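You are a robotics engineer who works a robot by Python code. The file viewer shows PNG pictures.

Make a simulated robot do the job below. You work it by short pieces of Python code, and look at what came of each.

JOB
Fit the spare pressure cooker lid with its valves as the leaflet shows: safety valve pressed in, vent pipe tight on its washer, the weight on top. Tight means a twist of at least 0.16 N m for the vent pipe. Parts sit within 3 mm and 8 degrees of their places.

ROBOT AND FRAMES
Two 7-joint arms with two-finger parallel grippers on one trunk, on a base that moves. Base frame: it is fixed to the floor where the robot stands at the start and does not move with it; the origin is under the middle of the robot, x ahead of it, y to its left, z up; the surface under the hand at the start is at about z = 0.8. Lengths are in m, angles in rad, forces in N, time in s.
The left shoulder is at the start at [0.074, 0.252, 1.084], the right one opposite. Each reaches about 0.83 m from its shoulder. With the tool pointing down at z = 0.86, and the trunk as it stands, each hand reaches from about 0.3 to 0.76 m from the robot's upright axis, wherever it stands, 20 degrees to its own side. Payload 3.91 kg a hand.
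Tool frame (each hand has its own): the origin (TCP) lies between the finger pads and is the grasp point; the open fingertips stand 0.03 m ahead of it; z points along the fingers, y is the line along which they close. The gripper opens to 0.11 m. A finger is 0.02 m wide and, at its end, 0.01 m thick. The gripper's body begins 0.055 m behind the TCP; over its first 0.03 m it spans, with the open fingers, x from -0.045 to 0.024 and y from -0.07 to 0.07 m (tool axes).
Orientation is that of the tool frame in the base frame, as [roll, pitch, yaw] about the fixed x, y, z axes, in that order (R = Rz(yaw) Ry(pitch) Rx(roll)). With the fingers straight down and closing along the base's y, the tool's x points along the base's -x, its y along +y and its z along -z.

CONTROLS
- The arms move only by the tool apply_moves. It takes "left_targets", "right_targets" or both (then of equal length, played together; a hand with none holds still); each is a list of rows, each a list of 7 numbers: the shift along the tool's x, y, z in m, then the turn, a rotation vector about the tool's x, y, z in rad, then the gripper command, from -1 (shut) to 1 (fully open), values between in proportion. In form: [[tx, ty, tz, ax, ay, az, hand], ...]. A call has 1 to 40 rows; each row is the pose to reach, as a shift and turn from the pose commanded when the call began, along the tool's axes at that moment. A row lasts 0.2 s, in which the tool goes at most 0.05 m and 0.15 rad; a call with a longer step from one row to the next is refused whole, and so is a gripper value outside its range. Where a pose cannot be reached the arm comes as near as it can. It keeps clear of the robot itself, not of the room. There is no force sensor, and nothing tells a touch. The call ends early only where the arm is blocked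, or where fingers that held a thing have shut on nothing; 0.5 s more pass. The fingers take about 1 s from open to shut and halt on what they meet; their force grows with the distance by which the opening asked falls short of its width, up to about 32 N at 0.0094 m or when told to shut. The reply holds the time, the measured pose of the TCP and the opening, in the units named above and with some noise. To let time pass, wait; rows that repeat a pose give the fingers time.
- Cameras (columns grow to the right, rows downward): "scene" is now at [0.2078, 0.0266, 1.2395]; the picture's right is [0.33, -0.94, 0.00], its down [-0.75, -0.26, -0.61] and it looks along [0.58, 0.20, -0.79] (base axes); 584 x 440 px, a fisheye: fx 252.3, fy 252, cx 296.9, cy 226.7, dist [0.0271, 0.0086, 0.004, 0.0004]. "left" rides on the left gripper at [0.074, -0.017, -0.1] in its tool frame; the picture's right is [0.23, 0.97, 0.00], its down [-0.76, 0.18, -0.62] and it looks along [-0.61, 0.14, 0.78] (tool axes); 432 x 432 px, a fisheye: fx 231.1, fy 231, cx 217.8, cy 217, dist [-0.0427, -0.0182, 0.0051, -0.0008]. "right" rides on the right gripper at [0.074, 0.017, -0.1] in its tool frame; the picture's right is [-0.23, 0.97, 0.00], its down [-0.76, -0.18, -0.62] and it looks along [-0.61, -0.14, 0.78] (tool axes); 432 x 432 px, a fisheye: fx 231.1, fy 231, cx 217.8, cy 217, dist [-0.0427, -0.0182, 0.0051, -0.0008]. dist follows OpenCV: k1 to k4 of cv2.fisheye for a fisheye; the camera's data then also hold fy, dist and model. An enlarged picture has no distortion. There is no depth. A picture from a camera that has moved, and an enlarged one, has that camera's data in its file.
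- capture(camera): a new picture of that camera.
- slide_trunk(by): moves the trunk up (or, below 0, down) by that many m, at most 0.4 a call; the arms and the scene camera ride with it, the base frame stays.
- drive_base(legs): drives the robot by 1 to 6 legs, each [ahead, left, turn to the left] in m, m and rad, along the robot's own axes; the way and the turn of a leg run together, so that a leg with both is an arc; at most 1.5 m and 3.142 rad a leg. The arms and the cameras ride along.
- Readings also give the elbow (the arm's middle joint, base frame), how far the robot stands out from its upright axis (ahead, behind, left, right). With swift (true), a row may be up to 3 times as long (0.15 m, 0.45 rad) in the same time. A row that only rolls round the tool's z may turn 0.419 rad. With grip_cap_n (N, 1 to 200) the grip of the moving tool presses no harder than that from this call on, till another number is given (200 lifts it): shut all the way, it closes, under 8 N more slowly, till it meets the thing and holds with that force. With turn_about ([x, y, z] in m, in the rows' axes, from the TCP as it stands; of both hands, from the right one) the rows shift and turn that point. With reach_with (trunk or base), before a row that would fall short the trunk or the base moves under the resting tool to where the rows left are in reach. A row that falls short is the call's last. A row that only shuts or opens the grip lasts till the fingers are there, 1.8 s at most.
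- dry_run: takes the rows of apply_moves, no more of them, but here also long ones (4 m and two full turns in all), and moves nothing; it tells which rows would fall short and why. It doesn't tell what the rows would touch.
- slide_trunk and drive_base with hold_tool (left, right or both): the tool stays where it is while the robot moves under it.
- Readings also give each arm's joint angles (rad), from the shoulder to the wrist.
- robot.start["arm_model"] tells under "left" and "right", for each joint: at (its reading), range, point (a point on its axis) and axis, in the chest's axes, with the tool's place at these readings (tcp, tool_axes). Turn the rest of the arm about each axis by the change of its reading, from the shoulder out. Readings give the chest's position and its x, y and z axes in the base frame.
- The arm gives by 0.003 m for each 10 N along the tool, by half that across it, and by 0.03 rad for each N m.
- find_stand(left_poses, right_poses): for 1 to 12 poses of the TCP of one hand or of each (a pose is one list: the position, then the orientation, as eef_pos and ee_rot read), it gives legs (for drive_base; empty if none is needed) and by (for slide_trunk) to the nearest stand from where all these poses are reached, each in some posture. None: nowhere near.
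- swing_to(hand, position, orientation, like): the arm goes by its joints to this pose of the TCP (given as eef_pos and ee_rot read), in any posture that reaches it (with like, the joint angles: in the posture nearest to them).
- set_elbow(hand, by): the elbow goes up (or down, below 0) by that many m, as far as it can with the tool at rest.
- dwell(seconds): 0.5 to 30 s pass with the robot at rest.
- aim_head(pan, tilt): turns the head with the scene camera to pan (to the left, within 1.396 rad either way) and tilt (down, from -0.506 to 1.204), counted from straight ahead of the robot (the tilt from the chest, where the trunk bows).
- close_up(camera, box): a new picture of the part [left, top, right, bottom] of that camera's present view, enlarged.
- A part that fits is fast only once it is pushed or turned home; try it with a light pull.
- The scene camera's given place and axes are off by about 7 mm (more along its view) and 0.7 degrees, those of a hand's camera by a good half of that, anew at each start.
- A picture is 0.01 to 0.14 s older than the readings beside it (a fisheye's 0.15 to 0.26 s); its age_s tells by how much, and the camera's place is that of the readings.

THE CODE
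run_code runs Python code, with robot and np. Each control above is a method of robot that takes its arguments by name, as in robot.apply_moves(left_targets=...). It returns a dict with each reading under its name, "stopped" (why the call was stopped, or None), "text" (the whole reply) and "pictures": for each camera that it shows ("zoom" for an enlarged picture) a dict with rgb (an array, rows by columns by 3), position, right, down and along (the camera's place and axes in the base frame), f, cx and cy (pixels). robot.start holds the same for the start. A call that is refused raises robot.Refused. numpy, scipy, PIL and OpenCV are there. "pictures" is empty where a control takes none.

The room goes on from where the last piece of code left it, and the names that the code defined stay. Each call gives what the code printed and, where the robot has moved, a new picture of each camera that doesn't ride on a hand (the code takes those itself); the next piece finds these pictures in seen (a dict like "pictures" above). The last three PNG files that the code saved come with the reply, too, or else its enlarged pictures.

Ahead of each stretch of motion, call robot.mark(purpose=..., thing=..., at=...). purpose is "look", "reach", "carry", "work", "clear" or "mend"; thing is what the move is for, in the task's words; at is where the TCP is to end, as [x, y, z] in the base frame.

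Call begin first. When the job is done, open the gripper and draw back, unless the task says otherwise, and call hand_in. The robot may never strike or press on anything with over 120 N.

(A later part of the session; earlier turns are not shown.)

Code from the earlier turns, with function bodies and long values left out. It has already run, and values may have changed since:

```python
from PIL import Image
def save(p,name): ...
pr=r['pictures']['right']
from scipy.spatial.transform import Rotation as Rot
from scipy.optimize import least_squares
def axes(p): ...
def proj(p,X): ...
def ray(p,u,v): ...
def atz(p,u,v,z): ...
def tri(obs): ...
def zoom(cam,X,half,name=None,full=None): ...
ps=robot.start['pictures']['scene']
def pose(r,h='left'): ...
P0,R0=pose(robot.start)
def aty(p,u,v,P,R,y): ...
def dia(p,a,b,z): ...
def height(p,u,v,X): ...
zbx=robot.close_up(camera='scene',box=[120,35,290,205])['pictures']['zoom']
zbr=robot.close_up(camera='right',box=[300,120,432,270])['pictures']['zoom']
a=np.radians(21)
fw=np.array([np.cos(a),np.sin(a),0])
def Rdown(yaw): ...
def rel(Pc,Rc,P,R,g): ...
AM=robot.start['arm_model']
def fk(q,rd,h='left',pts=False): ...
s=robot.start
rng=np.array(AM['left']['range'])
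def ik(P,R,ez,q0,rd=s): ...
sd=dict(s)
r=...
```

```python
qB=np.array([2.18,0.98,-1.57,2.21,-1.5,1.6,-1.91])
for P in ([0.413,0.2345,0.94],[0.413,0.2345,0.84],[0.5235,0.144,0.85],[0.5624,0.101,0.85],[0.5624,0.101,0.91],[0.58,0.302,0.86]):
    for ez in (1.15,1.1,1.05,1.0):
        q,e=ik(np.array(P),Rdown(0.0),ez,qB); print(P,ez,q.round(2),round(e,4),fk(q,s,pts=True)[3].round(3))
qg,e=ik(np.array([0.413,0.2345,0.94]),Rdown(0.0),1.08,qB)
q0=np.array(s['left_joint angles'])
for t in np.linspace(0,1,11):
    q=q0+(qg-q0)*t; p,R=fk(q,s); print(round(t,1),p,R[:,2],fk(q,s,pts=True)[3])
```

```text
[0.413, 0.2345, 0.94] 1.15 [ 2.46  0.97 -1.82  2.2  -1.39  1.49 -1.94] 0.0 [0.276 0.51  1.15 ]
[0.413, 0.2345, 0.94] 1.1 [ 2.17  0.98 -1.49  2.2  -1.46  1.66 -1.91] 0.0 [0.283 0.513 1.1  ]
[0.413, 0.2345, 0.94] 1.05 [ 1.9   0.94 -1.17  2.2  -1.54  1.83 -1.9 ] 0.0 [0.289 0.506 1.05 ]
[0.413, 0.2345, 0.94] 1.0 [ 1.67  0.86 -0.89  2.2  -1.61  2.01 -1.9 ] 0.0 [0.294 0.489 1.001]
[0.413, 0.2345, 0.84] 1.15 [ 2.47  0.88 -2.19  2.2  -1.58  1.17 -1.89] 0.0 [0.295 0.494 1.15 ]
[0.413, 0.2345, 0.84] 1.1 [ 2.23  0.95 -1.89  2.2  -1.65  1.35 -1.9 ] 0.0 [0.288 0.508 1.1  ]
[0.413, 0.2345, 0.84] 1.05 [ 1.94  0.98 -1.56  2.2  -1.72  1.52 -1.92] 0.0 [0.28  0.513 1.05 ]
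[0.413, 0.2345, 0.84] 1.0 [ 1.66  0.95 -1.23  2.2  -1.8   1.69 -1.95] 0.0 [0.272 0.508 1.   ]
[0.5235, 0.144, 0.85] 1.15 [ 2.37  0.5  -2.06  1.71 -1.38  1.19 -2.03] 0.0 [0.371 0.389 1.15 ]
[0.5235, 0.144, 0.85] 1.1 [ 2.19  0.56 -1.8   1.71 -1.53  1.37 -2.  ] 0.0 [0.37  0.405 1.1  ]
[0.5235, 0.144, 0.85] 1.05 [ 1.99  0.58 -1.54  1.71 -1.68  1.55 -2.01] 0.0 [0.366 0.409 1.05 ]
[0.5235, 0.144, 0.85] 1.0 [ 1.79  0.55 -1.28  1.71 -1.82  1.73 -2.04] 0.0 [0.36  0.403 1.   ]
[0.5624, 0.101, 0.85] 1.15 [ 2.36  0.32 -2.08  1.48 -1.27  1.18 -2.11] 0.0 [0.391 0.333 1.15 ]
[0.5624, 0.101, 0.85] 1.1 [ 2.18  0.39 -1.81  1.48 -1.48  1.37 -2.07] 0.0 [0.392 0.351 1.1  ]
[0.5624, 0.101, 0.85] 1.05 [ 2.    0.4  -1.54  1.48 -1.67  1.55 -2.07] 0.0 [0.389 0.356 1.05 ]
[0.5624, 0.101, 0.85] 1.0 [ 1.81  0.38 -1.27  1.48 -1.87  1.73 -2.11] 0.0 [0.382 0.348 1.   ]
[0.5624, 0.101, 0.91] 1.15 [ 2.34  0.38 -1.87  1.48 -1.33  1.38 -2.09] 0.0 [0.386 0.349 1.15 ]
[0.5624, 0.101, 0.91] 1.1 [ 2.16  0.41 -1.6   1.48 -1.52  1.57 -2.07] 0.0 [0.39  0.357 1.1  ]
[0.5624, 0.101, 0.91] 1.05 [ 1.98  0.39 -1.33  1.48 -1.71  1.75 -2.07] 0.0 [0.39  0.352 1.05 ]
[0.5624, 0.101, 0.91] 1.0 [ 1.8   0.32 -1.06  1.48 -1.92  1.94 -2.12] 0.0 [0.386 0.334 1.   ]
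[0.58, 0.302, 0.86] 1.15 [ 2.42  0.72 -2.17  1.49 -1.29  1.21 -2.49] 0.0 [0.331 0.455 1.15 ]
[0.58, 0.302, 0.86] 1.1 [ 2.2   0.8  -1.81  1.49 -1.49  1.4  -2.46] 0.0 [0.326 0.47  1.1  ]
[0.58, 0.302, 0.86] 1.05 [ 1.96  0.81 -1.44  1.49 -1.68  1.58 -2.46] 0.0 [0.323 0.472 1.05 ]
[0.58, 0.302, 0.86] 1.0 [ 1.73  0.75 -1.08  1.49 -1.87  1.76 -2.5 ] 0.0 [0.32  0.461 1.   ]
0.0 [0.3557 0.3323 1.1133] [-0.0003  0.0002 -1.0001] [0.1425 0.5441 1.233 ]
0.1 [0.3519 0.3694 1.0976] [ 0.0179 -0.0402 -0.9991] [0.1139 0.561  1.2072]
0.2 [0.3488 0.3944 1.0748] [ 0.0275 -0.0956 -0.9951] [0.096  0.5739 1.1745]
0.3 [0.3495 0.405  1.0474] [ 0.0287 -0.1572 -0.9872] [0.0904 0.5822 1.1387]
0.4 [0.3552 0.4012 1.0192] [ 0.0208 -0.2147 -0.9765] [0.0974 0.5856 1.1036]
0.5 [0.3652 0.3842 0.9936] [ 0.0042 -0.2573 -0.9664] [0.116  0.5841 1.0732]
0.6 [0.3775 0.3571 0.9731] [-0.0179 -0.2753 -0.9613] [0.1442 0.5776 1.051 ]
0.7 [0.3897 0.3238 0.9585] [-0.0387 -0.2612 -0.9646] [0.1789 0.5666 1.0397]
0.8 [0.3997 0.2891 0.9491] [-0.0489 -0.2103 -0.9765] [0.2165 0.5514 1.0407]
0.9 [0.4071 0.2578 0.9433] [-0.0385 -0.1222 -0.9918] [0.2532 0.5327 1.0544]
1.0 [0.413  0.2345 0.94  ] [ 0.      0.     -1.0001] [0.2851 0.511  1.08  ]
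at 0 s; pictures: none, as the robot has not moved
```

```python
LM={'red':[0.413,0.2345,0.818],'blue':[0.4654,0.2546,0.818],'tip':[0.5225,0.276,0.83],'wt':[0.58,0.302,0.835],
    'sv':[0.5235,0.144,0.819],'vb':[0.5624,0.101,0.82],'c1':[0.378,0.257,0.806],'c2':[0.4003,0.1975,0.806],'c3':[0.618,0.28,0.806]}
for n,uv in dict(p1=(282.5,250),p2=(358,248),p3=(283,196),p4=(346,194)).items(): LM[n]=list(atz(ps,*uv,0.818))
print(LM)
VIEWS=[]
def snap(cam,names,tag,half=None,rd=None):
    full=robot.capture(camera=cam)['pictures'][cam]; V=dict(cam=cam,tag=tag,full=full,z={},rd=rd)
    H,W=full['rgb'].shape[:2]
    for n in names:
        X=np.array(LM[n]); u,v=proj(full,X)
        if not(15<u<W-15 and 15<v<H-15): continue
        d=np.linalg.norm(X-full['position']); h=half or max(22,0.024/d*full['f'])
        try: V['z'][n]=zoom(cam,X,h,None,full)
        except robot.Refused as e: print(n,e)
    VIEWS.append(V); return V
from PIL import ImageDraw
def sheet(V,names,fn,cols=3):
    ims=[(n,V['z'][n]['rgb']) for n in names if n in V['z']]; S=ims[0][1].shape[0]
    rows=(len(ims)+cols-1)//cols; im=Image.new('RGB',(cols*S,rows*S)); d=ImageDraw.Draw(im)
    for i,(n,a) in enumerate(ims):
        im.paste(Image.fromarray(a.astype(np.uint8)),((i%cols)*S,(i//cols)*S)); d.text(((i%cols)*S+4,(i//cols)*S+4),n,fill=(255,0,255))
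    im.save(fn)
VS0=snap('scene',LM,'s0'); VL0=snap('left',LM,'l0',rd=s); VR0=snap('right',LM,'r0',rd=s)
yaw=np.radians(-20); Pt=np.array([0.413,0.2345,0.93]); Rt=Rdown(yaw)
qg,e=ik(Pt,Rt,1.08,qB); print(qg,e)
robot.mark(purpose='reach',thing='safety valve',at=[0.413,0.2345,0.84])
r=robot.swing_to(hand='left',position=list(Pt),orientation=list(Rot.from_matrix(Rt).as_euler('xyz')),like=list(qg))
print(r['text']); last=r
VL1=snap('left',LM,'l1',rd=r); save(VL1['full'],'z1.png'); sheet(VL1,LM,'z2.png',4)
```

```text
{'red': [0.413, 0.2345, 0.818], 'blue': [0.4654, 0.2546, 0.818], 'tip': [0.5225, 0.276, 0.83], 'wt': [0.58, 0.302, 0.835], 'sv': [0.5235, 0.144, 0.819], 'vb': [0.5624, 0.101, 0.82], 'c1': [0.378, 0.257, 0.806], 'c2': [0.4003, 0.1975, 0.806], 'c3': [0.618, 0.28, 0.806], 'p1': [np.float64(0.45115860646324923), np.float64(0.14253079148195846), np.float64(0.8180000000000001)], 'p2': [np.float64(0.5052997281628736), np.float64(0.00044242043940866463), np.float64(0.818)], 'p3': [np.float64(0.5909161294388761), np.float64(0.19615202106049556), np.float64(0.818)], 'p4': [np.float64(0.6482315374131704), np.float64(0.05713575875906914), np.float64(0.818)]}
[ 2.0635  0.9762 -1.3966  2.2082 -1.5107  1.6952 -2.2573] 3.8662261983999116e-09
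time: 4.6
left_eef_pos: [0.4128, 0.2359, 0.9307]
left_ee_rot: [3.138, -0.001, 2.795]
left_opening: 0.1098
left_joint angles: [2.009, 0.972, -1.339, 2.213, -1.529, 1.728, -2.253]
left_elbow: [0.2831, 0.5102, 1.0698]
right_eef_pos: [0.4325, 0.0023, 1.1511]
right_ee_rot: [-3.141, 0.0, -3.141]
right_opening: 0.1102
right_joint angles: [2.433, 0.136, -1.18, 1.504, 1.895, -2.007, 1.506]
right_elbow: [0.3879, -0.2721, 1.2007]
trunk travel left (down, up): [-0.348, 0.167]
robot x, y, heading: [0.0003, -0.0018, -0.001]
stands out: [0.483, 0.306, 0.579, 0.34]
chest position: [0.0561, -0.0002, 1.0951]
chest axes: [[0.8591, 0.0, -0.5119], [0.0, 1.0, 0.0], [0.5119, 0.0, 0.8591]]
head pan, tilt: [0.339, 0.911]
at 5 s; pictures: scene, z1.png, z2.png
```

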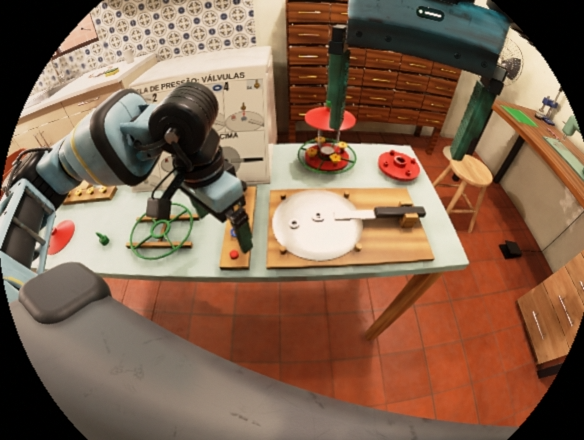

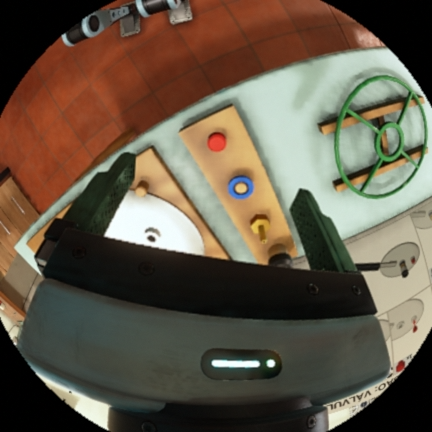

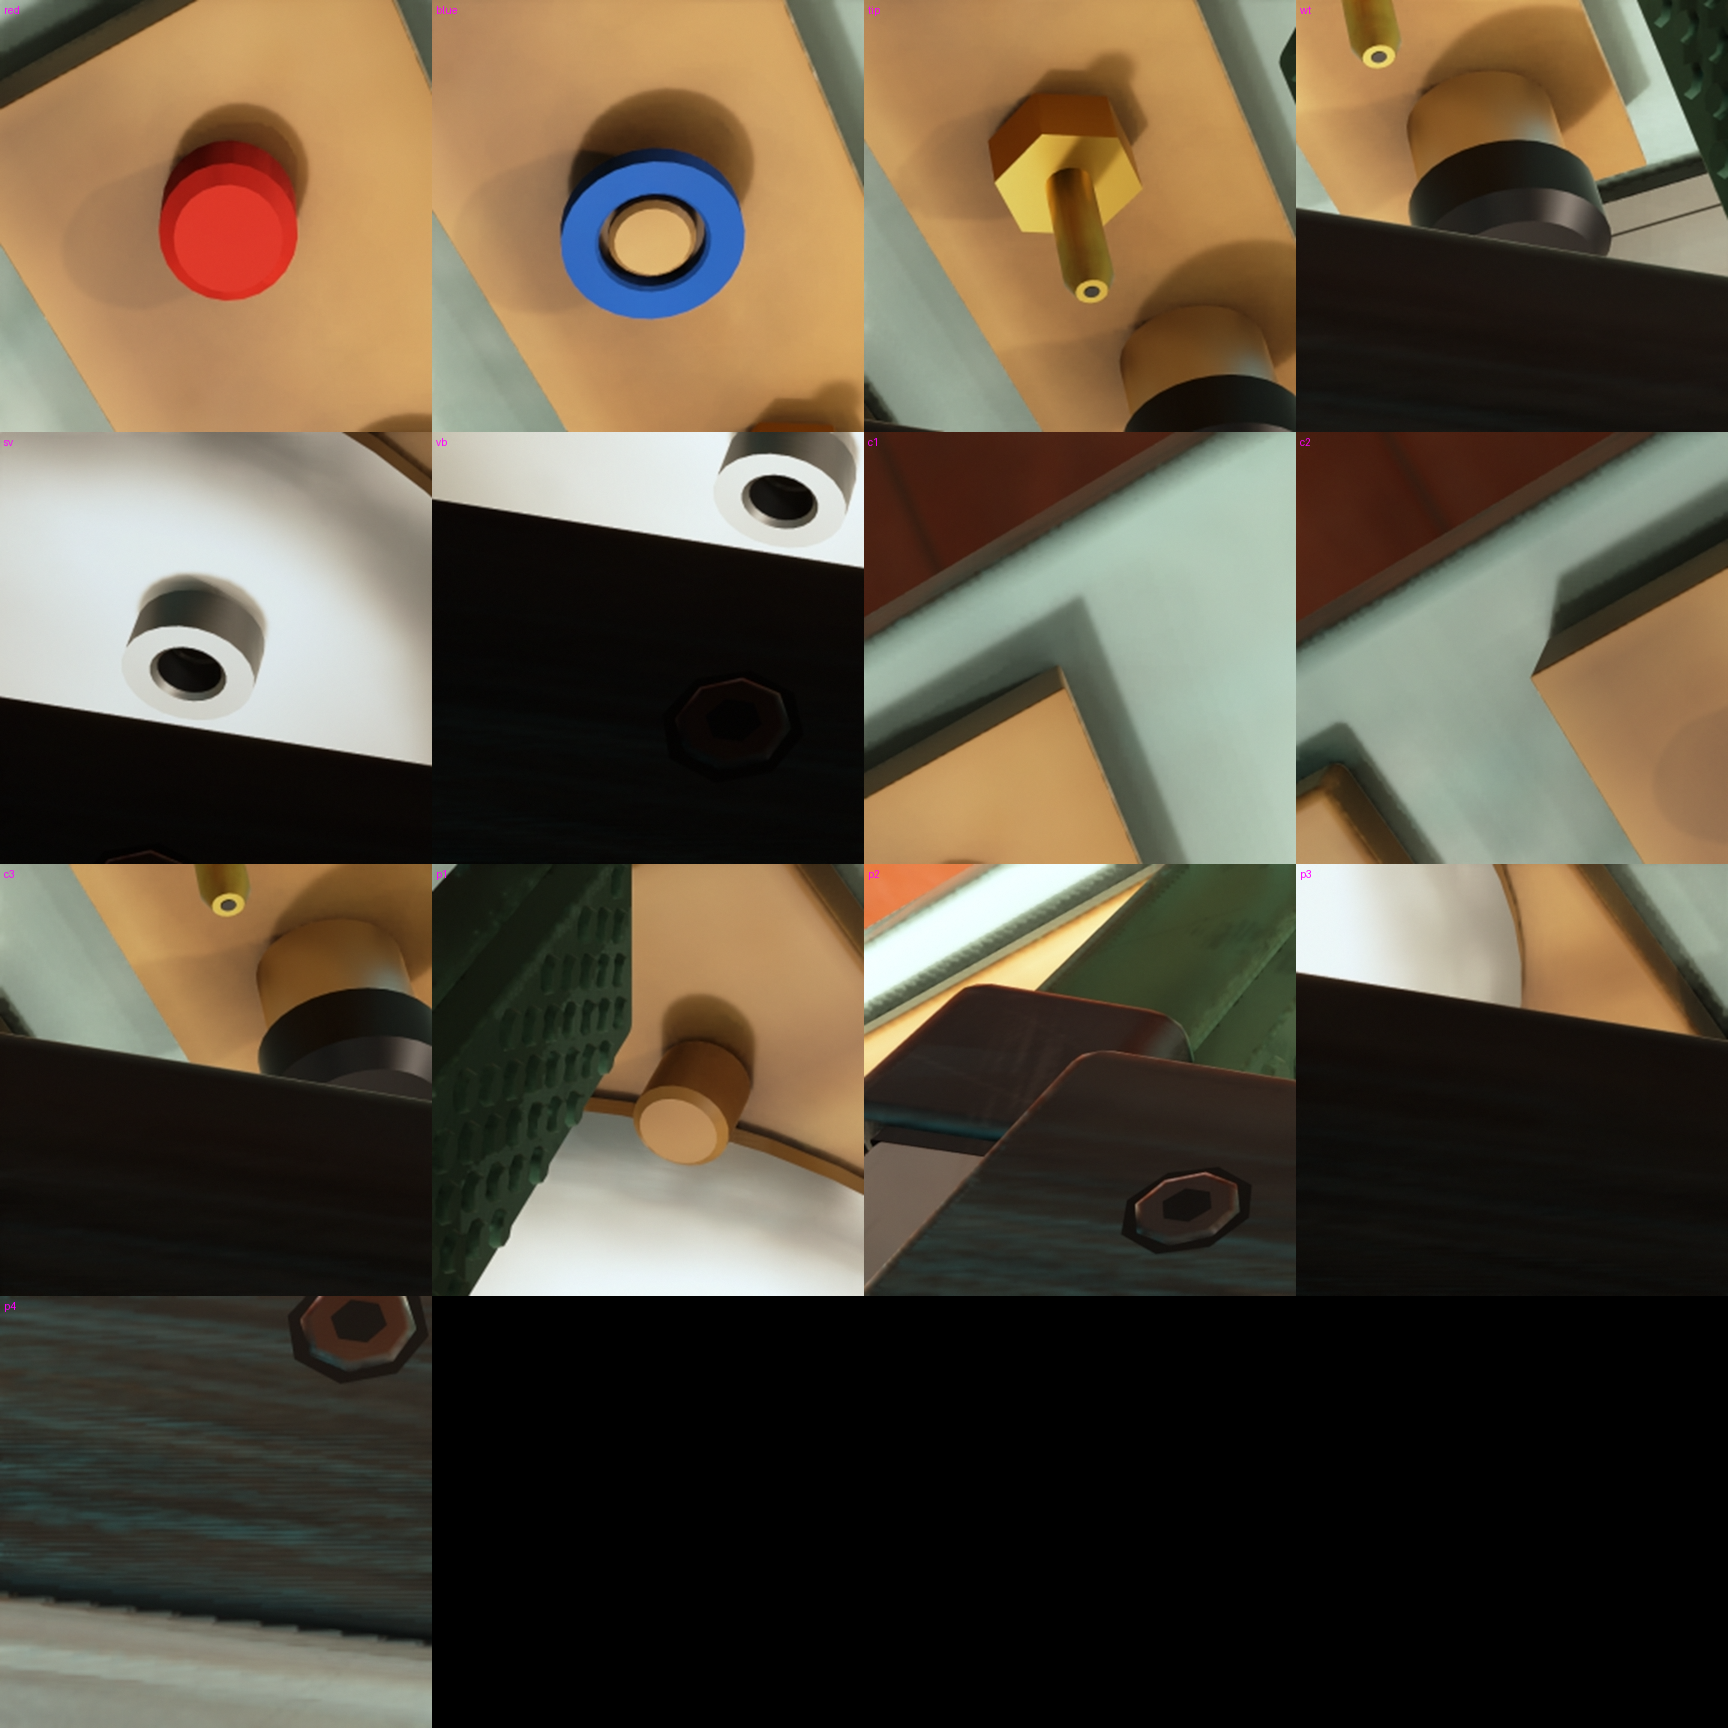

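```python
sheet(VS0,['red','blue','tip','wt','sv','vb','c1','c2','c3'],'z1.png',3)
sheet(VL0,['red','blue','tip','wt','c1','c2','c3','p1','p2','p3','p4'],'z2.png',4)
sheet(VR0,['red','blue','tip','wt','sv','vb','c1','c2','c3','p1','p2','p4'],'z3.png',4)
```

```text
at 5 s; pictures: z1.png, z2.png, z3.png
```

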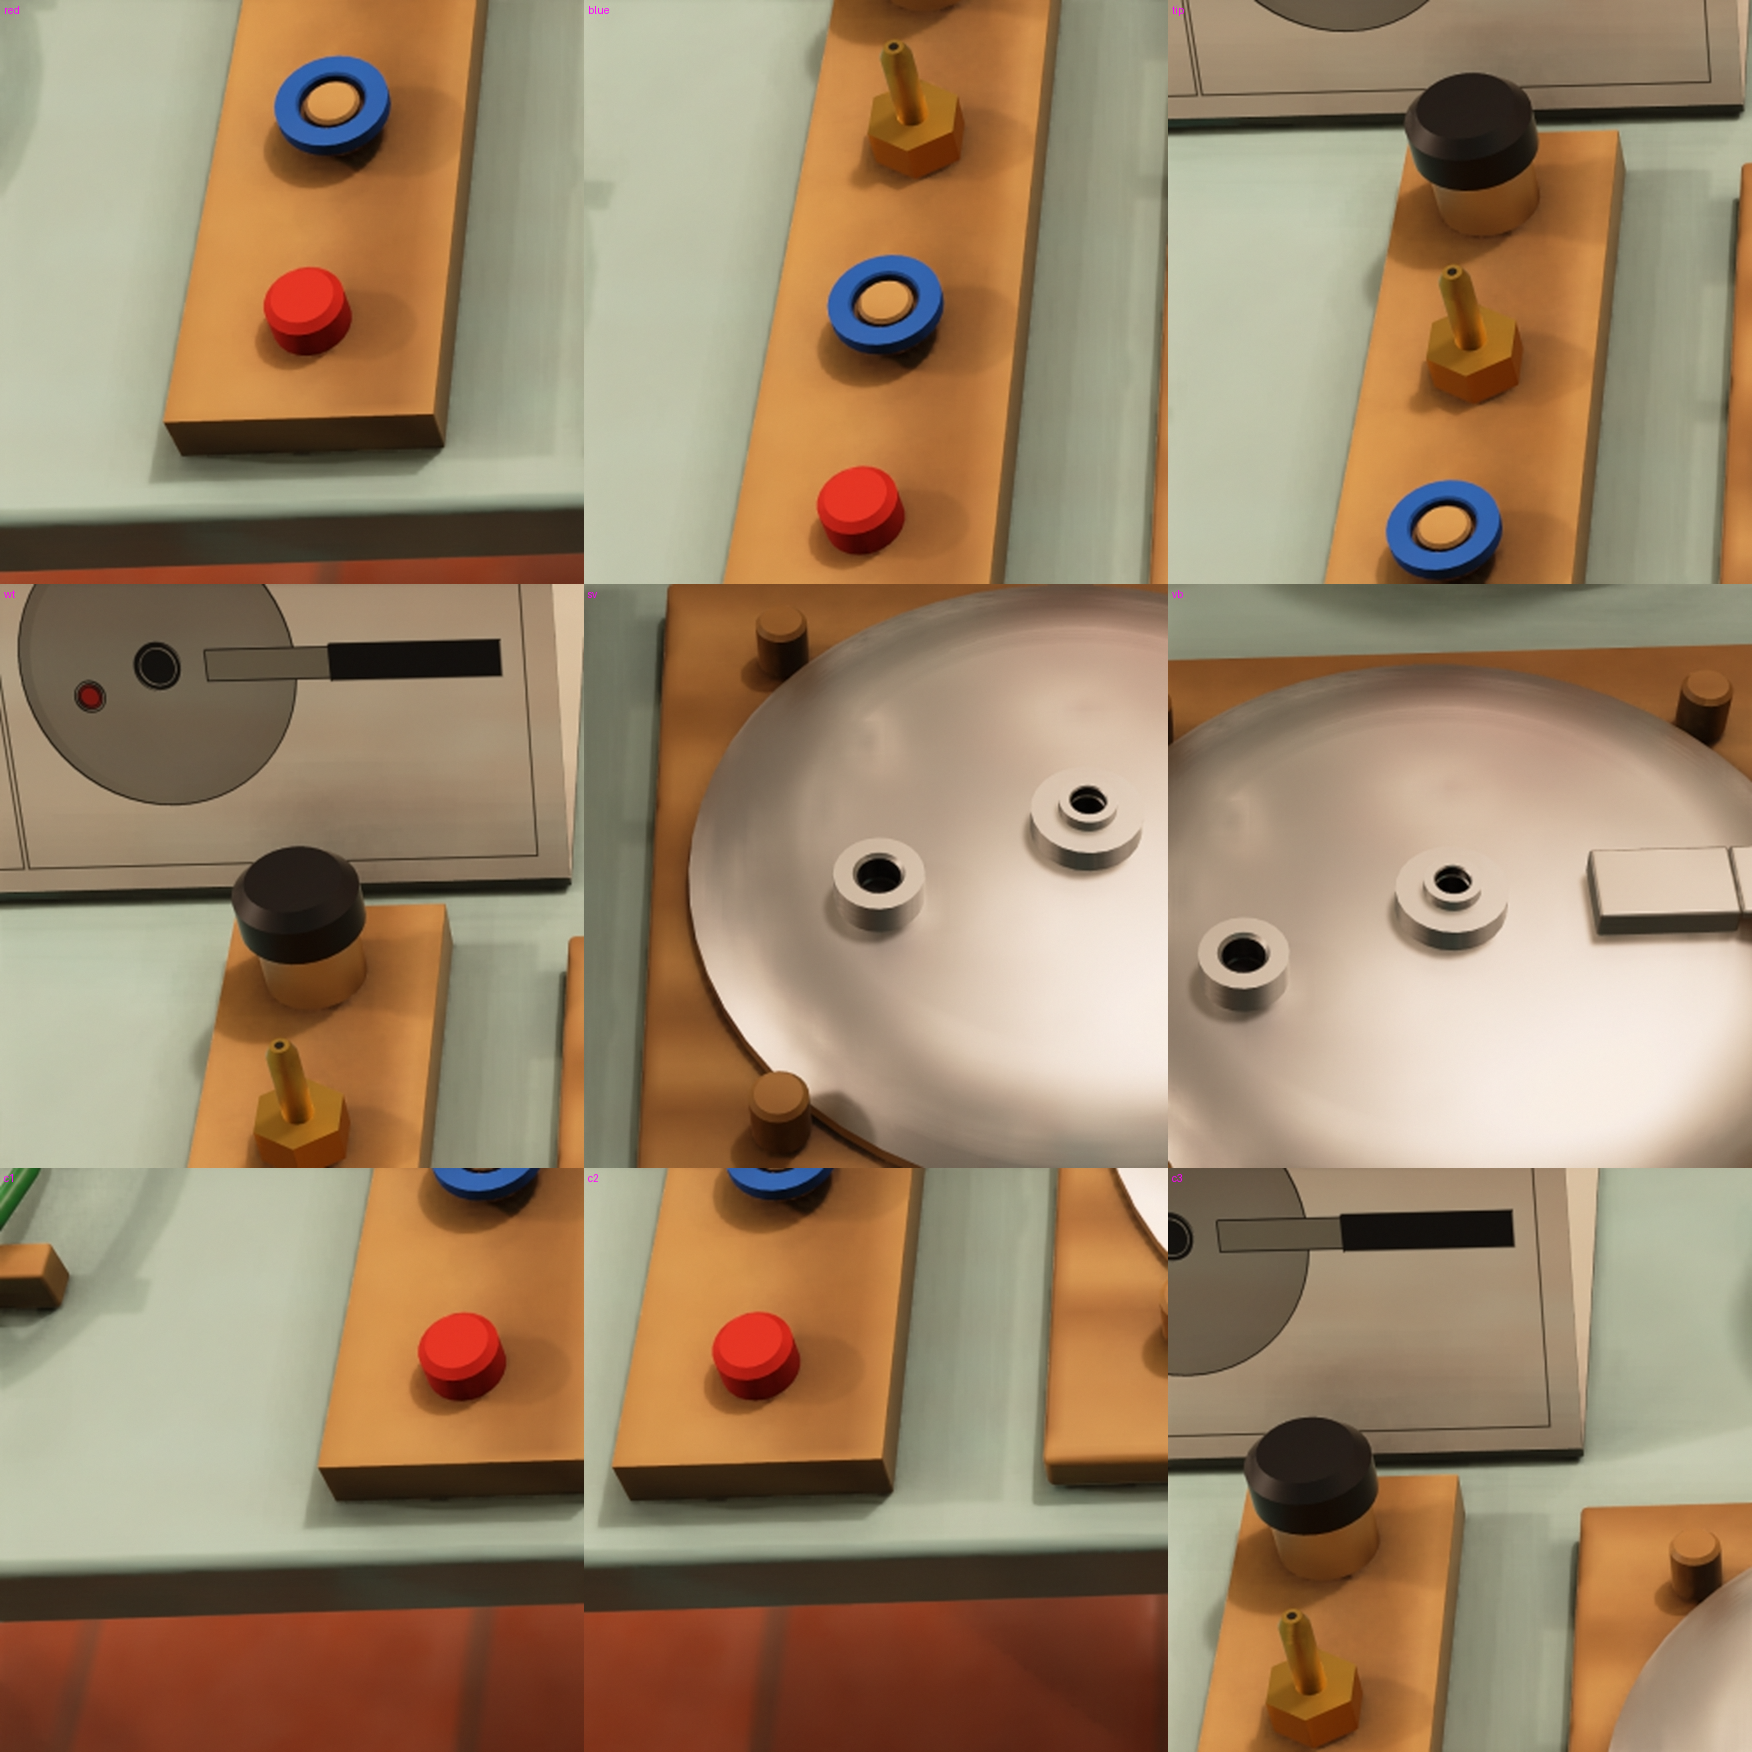

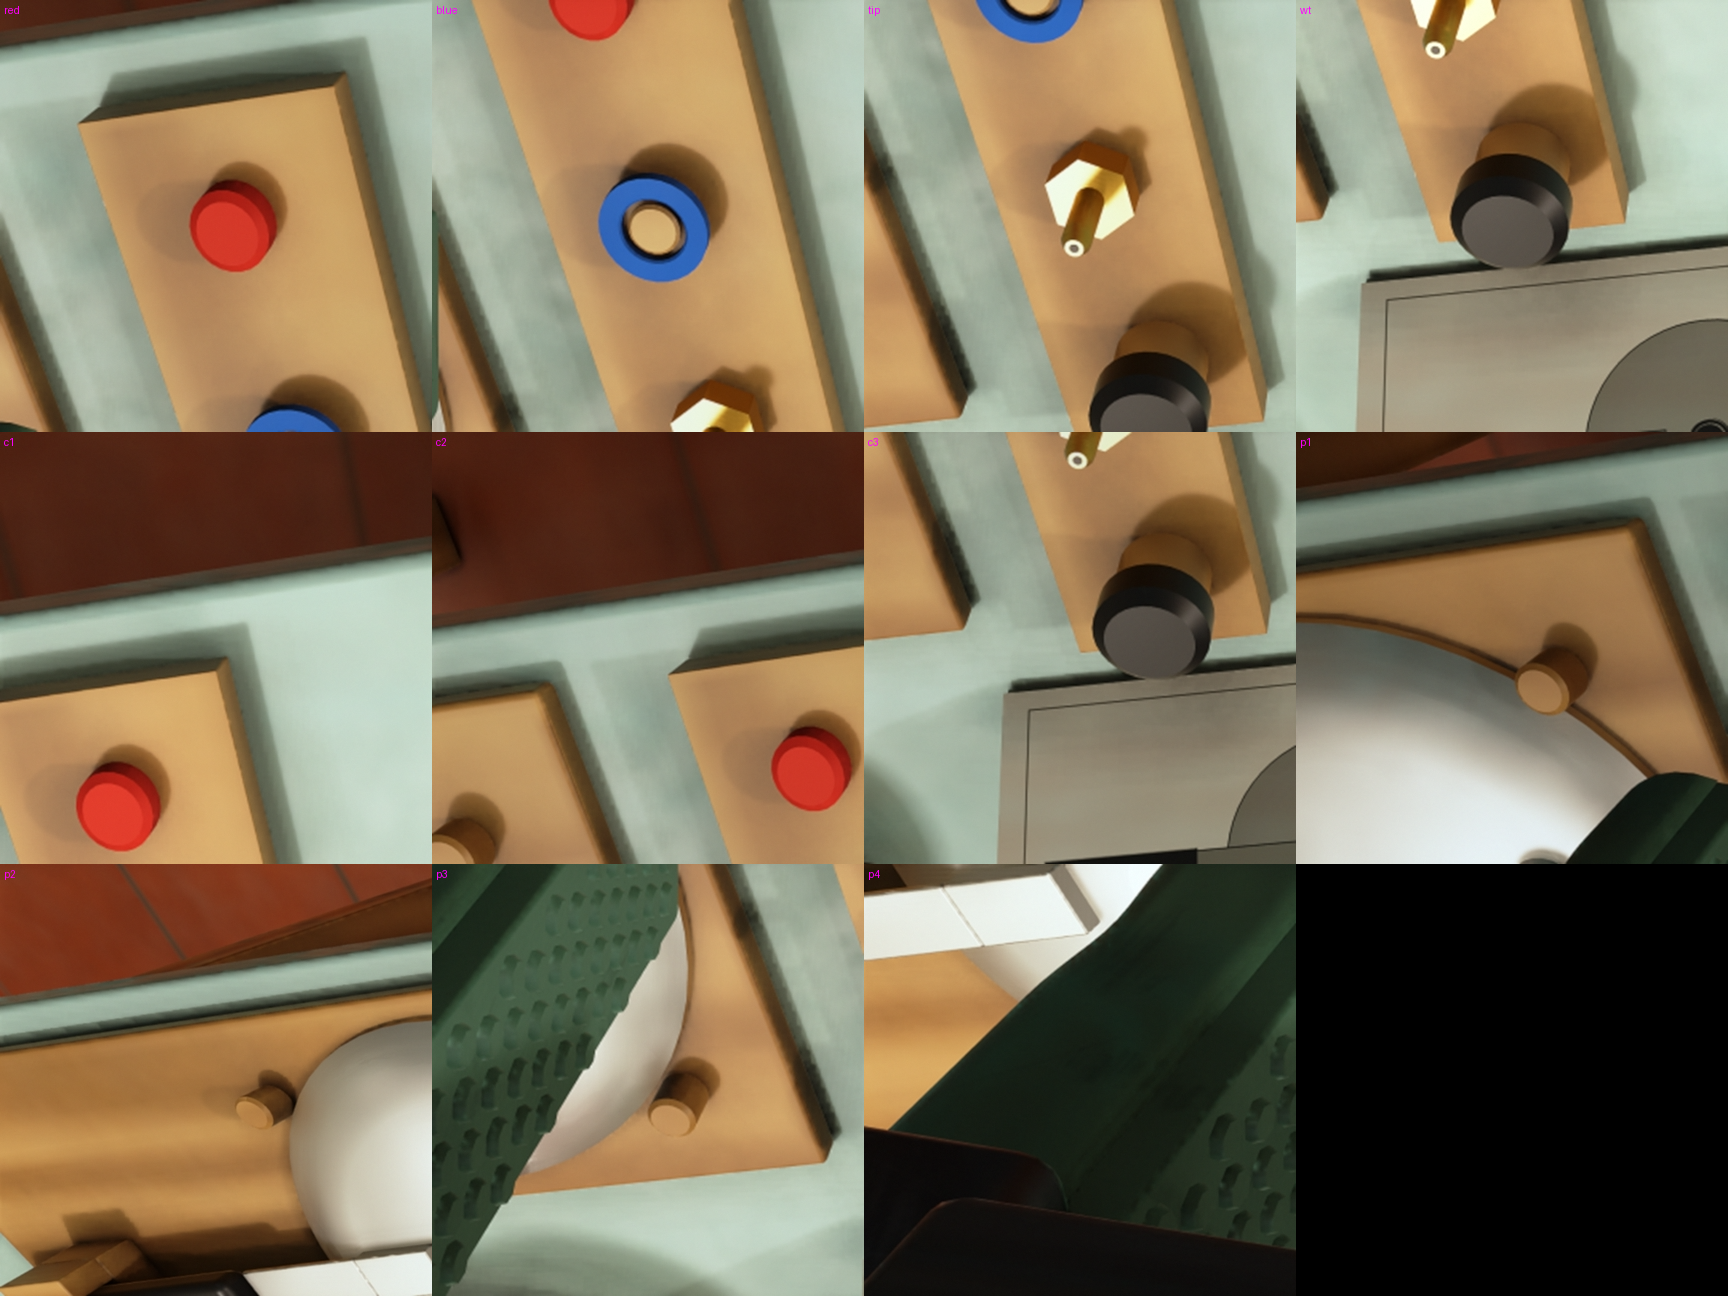

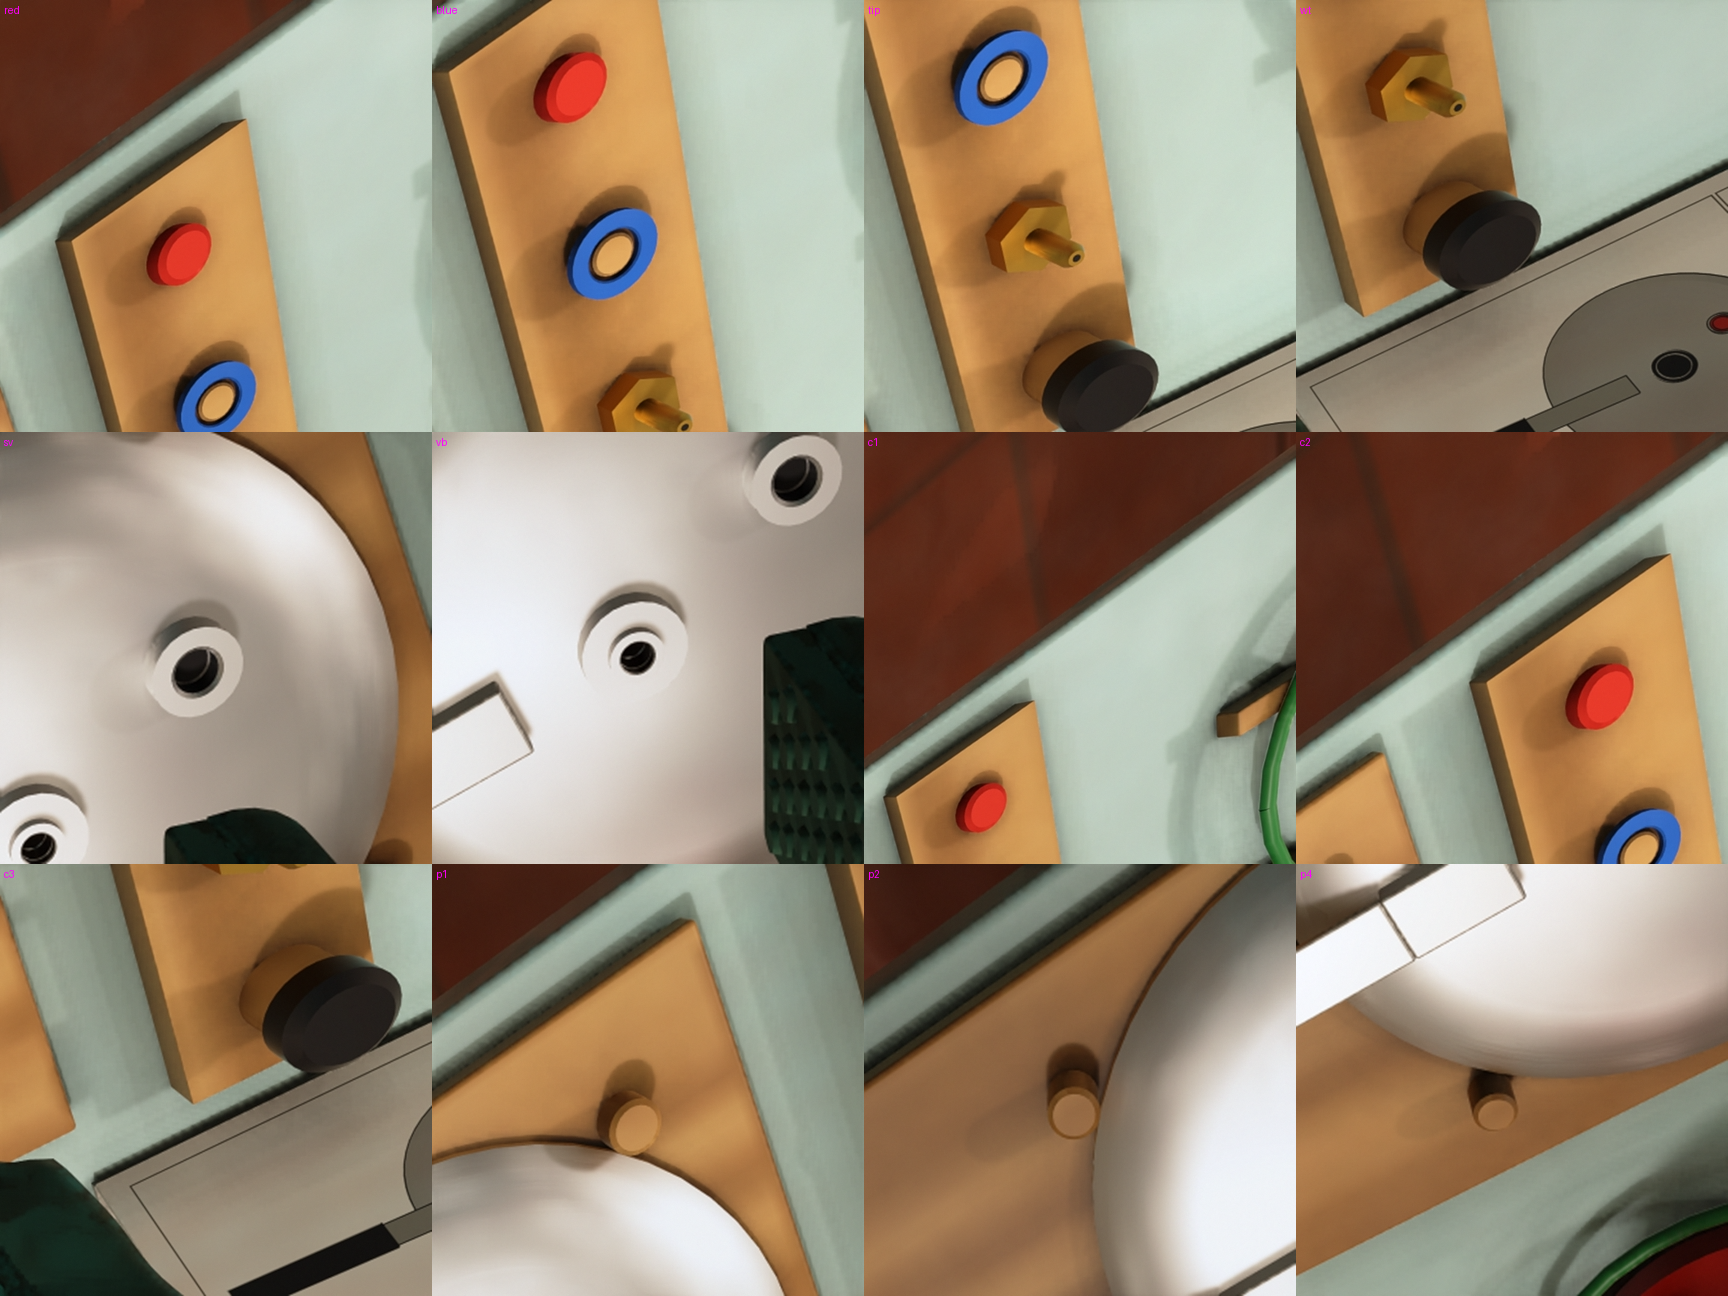

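```python
from scipy.ndimage import map_coordinates, gaussian_filter
def circ(C,r,n=72,ang=None):
    t=np.linspace(0,2*np.pi,n,endpoint=False) if ang is None else ang
    return np.array(C)+r*np.stack([np.cos(t),np.sin(t),0*t],1)
def fitc(p,u,v,z,r,w=4,ang=None,fixr=False,it=3):
    im=gaussian_filter(p['rgb'].astype(float),(0.8,0.8,0)); C=atz(p,u,v,z)
    for k in range(it):
        X=circ(C,r,90,ang); uv=proj(p,X); tg=proj(p,X+1e-3*np.cross([0,0,1],X-C))-uv
        n=np.stack([tg[:,1],-tg[:,0]],1); n/=np.linalg.norm(n,axis=1)[:,None]
        ww=w if k==0 else min(w,2.5); t=np.arange(-ww,ww+.01,0.25); S=uv[:,None,:]+t[None,:,None]*n[:,None,:]
        val=np.stack([map_coordinates(im[:,:,c],[S[...,1],S[...,0]],order=3,mode='nearest') for c in range(3)],-1)
        g=np.linalg.norm(np.gradient(val,axis=1),axis=2); j=g.argmax(1); ok=(j>0)&(j<len(t)-1)
        E=S[np.arange(len(j)),j][ok]; W=np.array([atz(p,a,b,z) for a,b in E])[:,:2]
        px=np.linalg.norm(C-p['position'])/p['f']
        o=least_squares(lambda x:(np.linalg.norm(W-x[:2],axis=1)-(r if fixr else x[2]))/px,[C[0],C[1],r],loss='cauchy',f_scale=0.4,x_scale=1e-3)
        C=np.array([o.x[0],o.x[1],z]); r=r if fixr else o.x[2]
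    return proj(p,C),r,float(np.median(np.abs(o.fun))),C
RAD=dict(red=0.0075,blue=0.0056,tip=0.0026,wt=0.013,sv=0.0064,vb=0.0049,p1=0.0054,p2=0.0054,p3=0.0054,p4=0.0054)
ZZ=dict(red=0.819,blue=0.82,tip=0.845,wt=0.843,sv=0.821,vb=0.822,p1=0.82,p2=0.82,p3=0.82,p4=0.82)
OBS=[]
def add(V,tile,name,u,v,refine=True):
    p=V['z'][tile]; S=p['rgb'].shape[0]; u%=S; v%=S
    if name in RAD and refine:
        uv,rr,res,C=fitc(p,u,v,ZZ[name],RAD[name],w=3)
        print(V['tag'],name,(uv-[u,v]).round(1),round(rr*1000,2),round(res,2))
        if np.linalg.norm(uv-[u,v])<3: u,v=uv
    OBS.append((V,p,name,u,v))
for a in [('red','red',305,294.5),('red','blue',332,101.5),('red','c1',164,422),('red','c2',434,414),('red','c1b',182,455),('red','c2b',444,446),('blue','tip',893.5,46.5),('tip','wt',1470,105),('tip','c3',1618,131.5),('tip','lc',1711,82),('sv','sv',879,872.5),('sv','vb',1088,800),('sv','p1',779,1092),('sv','p3',782,623),('vb','p4',1707,687)]: add(VS0,*a)
for a in [('red','red',228,233.5),('red','c1',335,86),('red','c2',79,123),('red','c1b',346,72),('red','c2b',102,107),('blue','blue',653.5,230.5),('tip','tip',1074,248),('wt','wt',1507.5,231),('wt','c3',1439,242),('wt','lc',1387,299.5),('p1','p1',1540,692),('p2','p2',252,1113),('p3','p3',671,1117)]: add(VL0,*a)
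for a in [('red','red',184.5,256),('red','c1',246,119),('red','c2',71,241),('red','c2b',56,240),('blue','blue',614,255),('tip','tip',1076.5,257.5),('wt','wt',1493,246),('wt','c3',1365,317),('wt','lc',1311,386.5),('sv','sv',198,671.5),('vb','vb',637.5,657.5),('p1','p1',636,1128),('p2','p2',1073.5,1114),('p4','p4',1495.5,1113)]: add(VR0,*a)
for a in [('red','red',228,238.5),('blue','blue',653,241.5),('tip','tip',1092,291.5),('sv','sv',188,673.5),('c1','c1',1062,687),('c1','c1b',1060,664),('c2','c2',1531,679),('c2','c2b',1550,638),('p1','p1',678.5,1130.5)]: add(VL1,*a)
P1,R1=pose(last); print('cam in tool',R1.T@(VL1['full']['position']-P1), axes(VL1['full'])@R1)
CAL={}; VC={}; PT={}
def corr(p,e):
    q=dict(p); A=axes(p); q['position']=np.array(p['position'])+A.T@e[:3]
    A2=Rot.from_rotvec(e[3:]).as_matrix()@A; q['right'],q['down'],q['along']=A2; return q
def BA(verbose=True,sp=0.0005,sr=0.0012):
    cams=['scene','left','right']; tags=sorted({o[0]['tag'] for o in OBS}); names=sorted({o[2] for o in OBS})
    X0=[PT[n] if n in PT else tri([(o[1],o[3],o[4]) for o in OBS if o[2]==n])[0] for n in names]
    x0=np.r_[np.zeros(18+6*len(tags)),np.ravel(X0)]
    A=np.array([axes(o[1]) for o in OBS]); pos=np.array([o[1]['position'] for o in OBS])
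    ci=np.array([cams.index(o[0]['cam']) for o in OBS]); vi=np.array([tags.index(o[0]['tag']) for o in OBS]); ni=np.array([names.index(o[2]) for o in OBS])
    F=np.array([o[1]['f'] for o in OBS]); UV=np.array([[o[3]-o[1]['cx'],o[4]-o[1]['cy']] for o in OBS]); sg=np.array([0.6 if o[2] in RAD else 1.2 for o in OBS])
    def un(x): return x[:18].reshape(3,6),x[18:18+6*len(tags)].reshape(-1,6),x[18+6*len(tags):].reshape(-1,3)
    def f(x):
        c,v,X=un(x); e=c[ci]+v[vi]
        d=np.einsum('nij,nj->ni',A,X[ni]-pos)-e[:,:3]; d=Rot.from_rotvec(e[:,3:]).apply(d)
        res=(F[:,None]*d[:,:2]/d[:,2:]-UV)/sg[:,None]
        sc=np.array([[.005,.005,.008,.008,.008,.008],[.003,.003,.004,.005,.005,.005],[.003,.003,.004,.005,.005,.005]])
        g=lambda n:X[names.index(n)]
        ex=[g('c1')[2]-g('c2')[2],g('c3')[2]-g('c2')[2],g('p1')[2]-g('p2')[2],g('p1')[2]-g('p3')[2],g('p1')[2]-g('p4')[2]]
        return np.r_[res.ravel(),(c/sc).ravel(),(v/np.array([sp]*3+[sr]*3)).ravel(),np.array(ex)/0.0002]
    o=least_squares(f,x0,x_scale=1e-3,loss='soft_l1',f_scale=2); c,v,X=un(o.x)
    sd=np.sqrt(np.diag(np.linalg.inv(o.jac.T@o.jac))); sc_,sv_,sX=un(sd)
    for i,k in enumerate(cams): CAL[k]=c[i]
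    for i,k in enumerate(tags): VC[k]=v[i]
    for i,k in enumerate(names): PT[k]=X[i]
    res=o.fun[:2*len(OBS)].reshape(-1,2)*sg[:,None]
    if verbose:
        for i,k in enumerate(cams): print(k,c[i],sc_[i])
        for i,k in enumerate(tags): print(k,v[i])
        for i,k in enumerate(names): print(k,X[i],sX[i])
    print('rms',np.sqrt((res**2).mean()),[(o[0]['tag'],o[2],r.round(1)) for o,r in zip(OBS,res) if np.abs(r).max()>1.5])
BA()
```

```text
s0 red [-3.7 -0.1] 7.2 0.49
s0 blue [-1.  -1.4] 5.67 0.24
s0 tip [-0.3 -0.3] 2.48 0.04
s0 wt [-4.9 -0.1] 12.94 0.27
s0 sv [-0.6 -0.1] 6.41 0.25
s0 vb [-0.2 -0.3] 4.65 0.24
s0 p1 [-1.  -0.3] 5.8 0.29
s0 p3 [-1.5 -3.2] 5.59 0.25
s0 p4 [ 0.7 -3. ] 5.61 0.01
l0 red [-1.2  0.4] 7.08 0.01
l0 blue [-0.9  0.7] 5.82 0.29
l0 tip [-0.4 -0.2] 2.55 0.02
l0 wt [-0.3  1.1] 13.18 0.18
l0 p1 [-0.7 -1.1] 5.66 0.0
l0 p2 [-0.7  1.2] 5.67 0.02
l0 p3 [-1.4  3.9] 5.8 0.36
r0 red [3.1 0.2] 7.65 0.26
r0 blue [-0.   0.3] 5.93 0.2
r0 tip [-0.4  0.5] 2.56 0.12
r0 wt [2.9 4.1] 13.35 0.12
r0 sv [-0.7  0.9] 6.59 0.01
r0 vb [-0.1  0.1] 4.82 0.22
r0 p1 [ 0.2 -0.2] 5.7 0.0
r0 p2 [0.1 0.9] 5.71 0.01
r0 p4 [0.3 1.4] 5.67 0.01
l1 red [-0.3  0.6] 7.22 0.23
l1 blue [-1.1  0.8] 5.89 0.39
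l1 tip [-0.7 -0.5] 2.59 0.11
l1 sv [-0.4  0.6] 6.73 0.22
l1 p1 [-0.6  0.5] 5.76 0.01
cam in tool [ 0.0749 -0.0173 -0.0997] [[ 0.227   0.9739 -0.0012]
 [-0.7608  0.1765 -0.6245]
 [-0.608   0.1427  0.781 ]]
scene [-0.     -0.0014 -0.0038 -0.0084  0.0026 -0.0124] [0.0021 0.0021 0.0025 0.0028 0.0035 0.0033]
left [-0.0007 -0.0001 -0.0011  0.0063  0.0022  0.003 ] [0.0019 0.0019 0.0026 0.0027 0.003  0.0031]
right [ 0.0033 -0.0011  0.001  -0.0011 -0.0007 -0.001 ] [0.0021 0.0021 0.0025 0.0033 0.0035 0.0033]
l0 [-0.     -0.0001 -0.0002  0.0003  0.0004 -0.0024]
l1 [ 0.      0.0001  0.0002  0.     -0.0003  0.003 ]
r0 [ 0.0001 -0.      0.     -0.0001 -0.     -0.0001]
s0 [-0.     -0.     -0.     -0.0002  0.0001 -0.0002]
blue [0.4637 0.2537 0.8286] [0.0023 0.002  0.0031]
c1 [0.3789 0.2536 0.8163] [0.0021 0.0019 0.0031]
c1b [0.3791 0.2539 0.8004] [0.0021 0.0019 0.0032]
c2 [0.4    0.198  0.8163] [0.0021 0.0019 0.0031]
c2b [0.3998 0.1985 0.8003] [0.0021 0.0019 0.0032]
c3 [0.6144 0.2789 0.8164] [0.0029 0.0023 0.0031]
lc [0.6454 0.2638 0.8132] [0.003  0.0023 0.0032]
p1 [0.4552 0.1454 0.8287] [0.0022 0.0019 0.0031]
p2 [0.5086 0.0028 0.8288] [0.0025 0.0021 0.0031]
p3 [0.5972 0.1988 0.8286] [0.0027 0.0022 0.0031]
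p4 [0.6509 0.0564 0.8287] [0.0031 0.0023 0.0031]
red [0.4128 0.2343 0.8271] [0.0022 0.0019 0.0031]
sv [0.5162 0.1423 0.838 ] [0.0024 0.002  0.003 ]
tip [0.5195 0.2746 0.8536] [0.0025 0.0021 0.003 ]
vb [0.5529 0.1008 0.8398] [0.0026 0.0021 0.0031]
wt [0.5771 0.3    0.8516] [0.0027 0.0022 0.0031]
rms 0.7816906881033648 [('s0', 'c2', array([-0.7, -1.8])), ('l0', 'c3', array([ 1.8, -0.5])), ('r0', 'wt', array([0.1, 4.6])), ('r0', 'c3', array([-1.6, -0.4])), ('l1', 'c1', array([ 1.6, -0.3]))]
at 5 s; pictures: none, as the robot has not moved
```

```python
def cc(V,p=None):
    p=V['full'] if p is None else p
    return corr(p,CAL[V['cam']]+VC.get(V['tag'],np.zeros(6)))
print('cam in cmd tool',Rt.T@(VL1['full']['position']-Pt), axes(VL1['full'])@Rt)
print(fk(last['left_joint angles'],last), Rt)
Pr,Rr=pose(s,'right'); print(Rr.T@(pr['position']-Pr),axes(pr)@Rr)
MP=np.array([0.074,-0.017,-0.1]); MA=axes(dict(right=[0.2265,0.974,0],down=[-0.7615,0.177,-0.6235],along=[-0.6073,0.1413,0.7818]))
def toolof(p):
    R=axes(p).T@MA; return np.array(p['position'])-R@MP,R
def tool(V): return toolof(corr(V['full'],VC.get(V['tag'],np.zeros(6))))
print(toolof(VL1['full'])[0],toolof(VL0['full'])[0])
T,R=tool(VL1)
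fa=zoom('left',T+R@[0,-0.055,0.03],30,None,VL1['full']); fb=zoom('left',T+R@[0,0.055,0.03],30,None,VL1['full'])
Image.fromarray(np.hstack([fa['rgb'],fb['rgb']]).astype(np.uint8)).save('z1.png')
LM['fa']=T+R@[0,-0.055,0.03]; LM['fb']=T+R@[0,0.055,0.03]
VS1=snap('scene',['fa','fb','red','sv','vb','p2'],'s1'); sheet(VS1,['fa','fb','red','sv','vb','p2'],'z2.png',3)
print(VS1['full']['position'],VS0['full']['position'],VS1['full']['along'],VS0['full']['along'])
```

```text
cam in cmd tool [ 0.0755 -0.0166 -0.1004] [[ 0.2294  0.9733 -0.0049]
 [-0.761   0.1762 -0.6244]
 [-0.6068  0.147   0.7811]]
(array([0.4125, 0.2342, 0.929 ]), array([[-0.9399,  0.3417,  0.0017],
       [ 0.3417,  0.9398,  0.0048],
       [ 0.    ,  0.0051, -1.0001]])) [[-0.9397  0.342   0.    ]
 [ 0.342   0.9397  0.    ]
 [ 0.      0.     -1.    ]]
[ 0.0742  0.0169 -0.1014] [[-0.2279  0.9737  0.0005]
 [-0.7615 -0.178  -0.6233]
 [-0.6068 -0.1424  0.782 ]]
[0.4119 0.2361 0.9305] [0.3565 0.3326 1.1118]
[0.2074 0.0265 1.2411] [0.2078 0.0266 1.2395] [ 0.5776  0.2035 -0.7906] [ 0.5775  0.2034 -0.7906]
at 5 s; pictures: z1.png, z2.png
```

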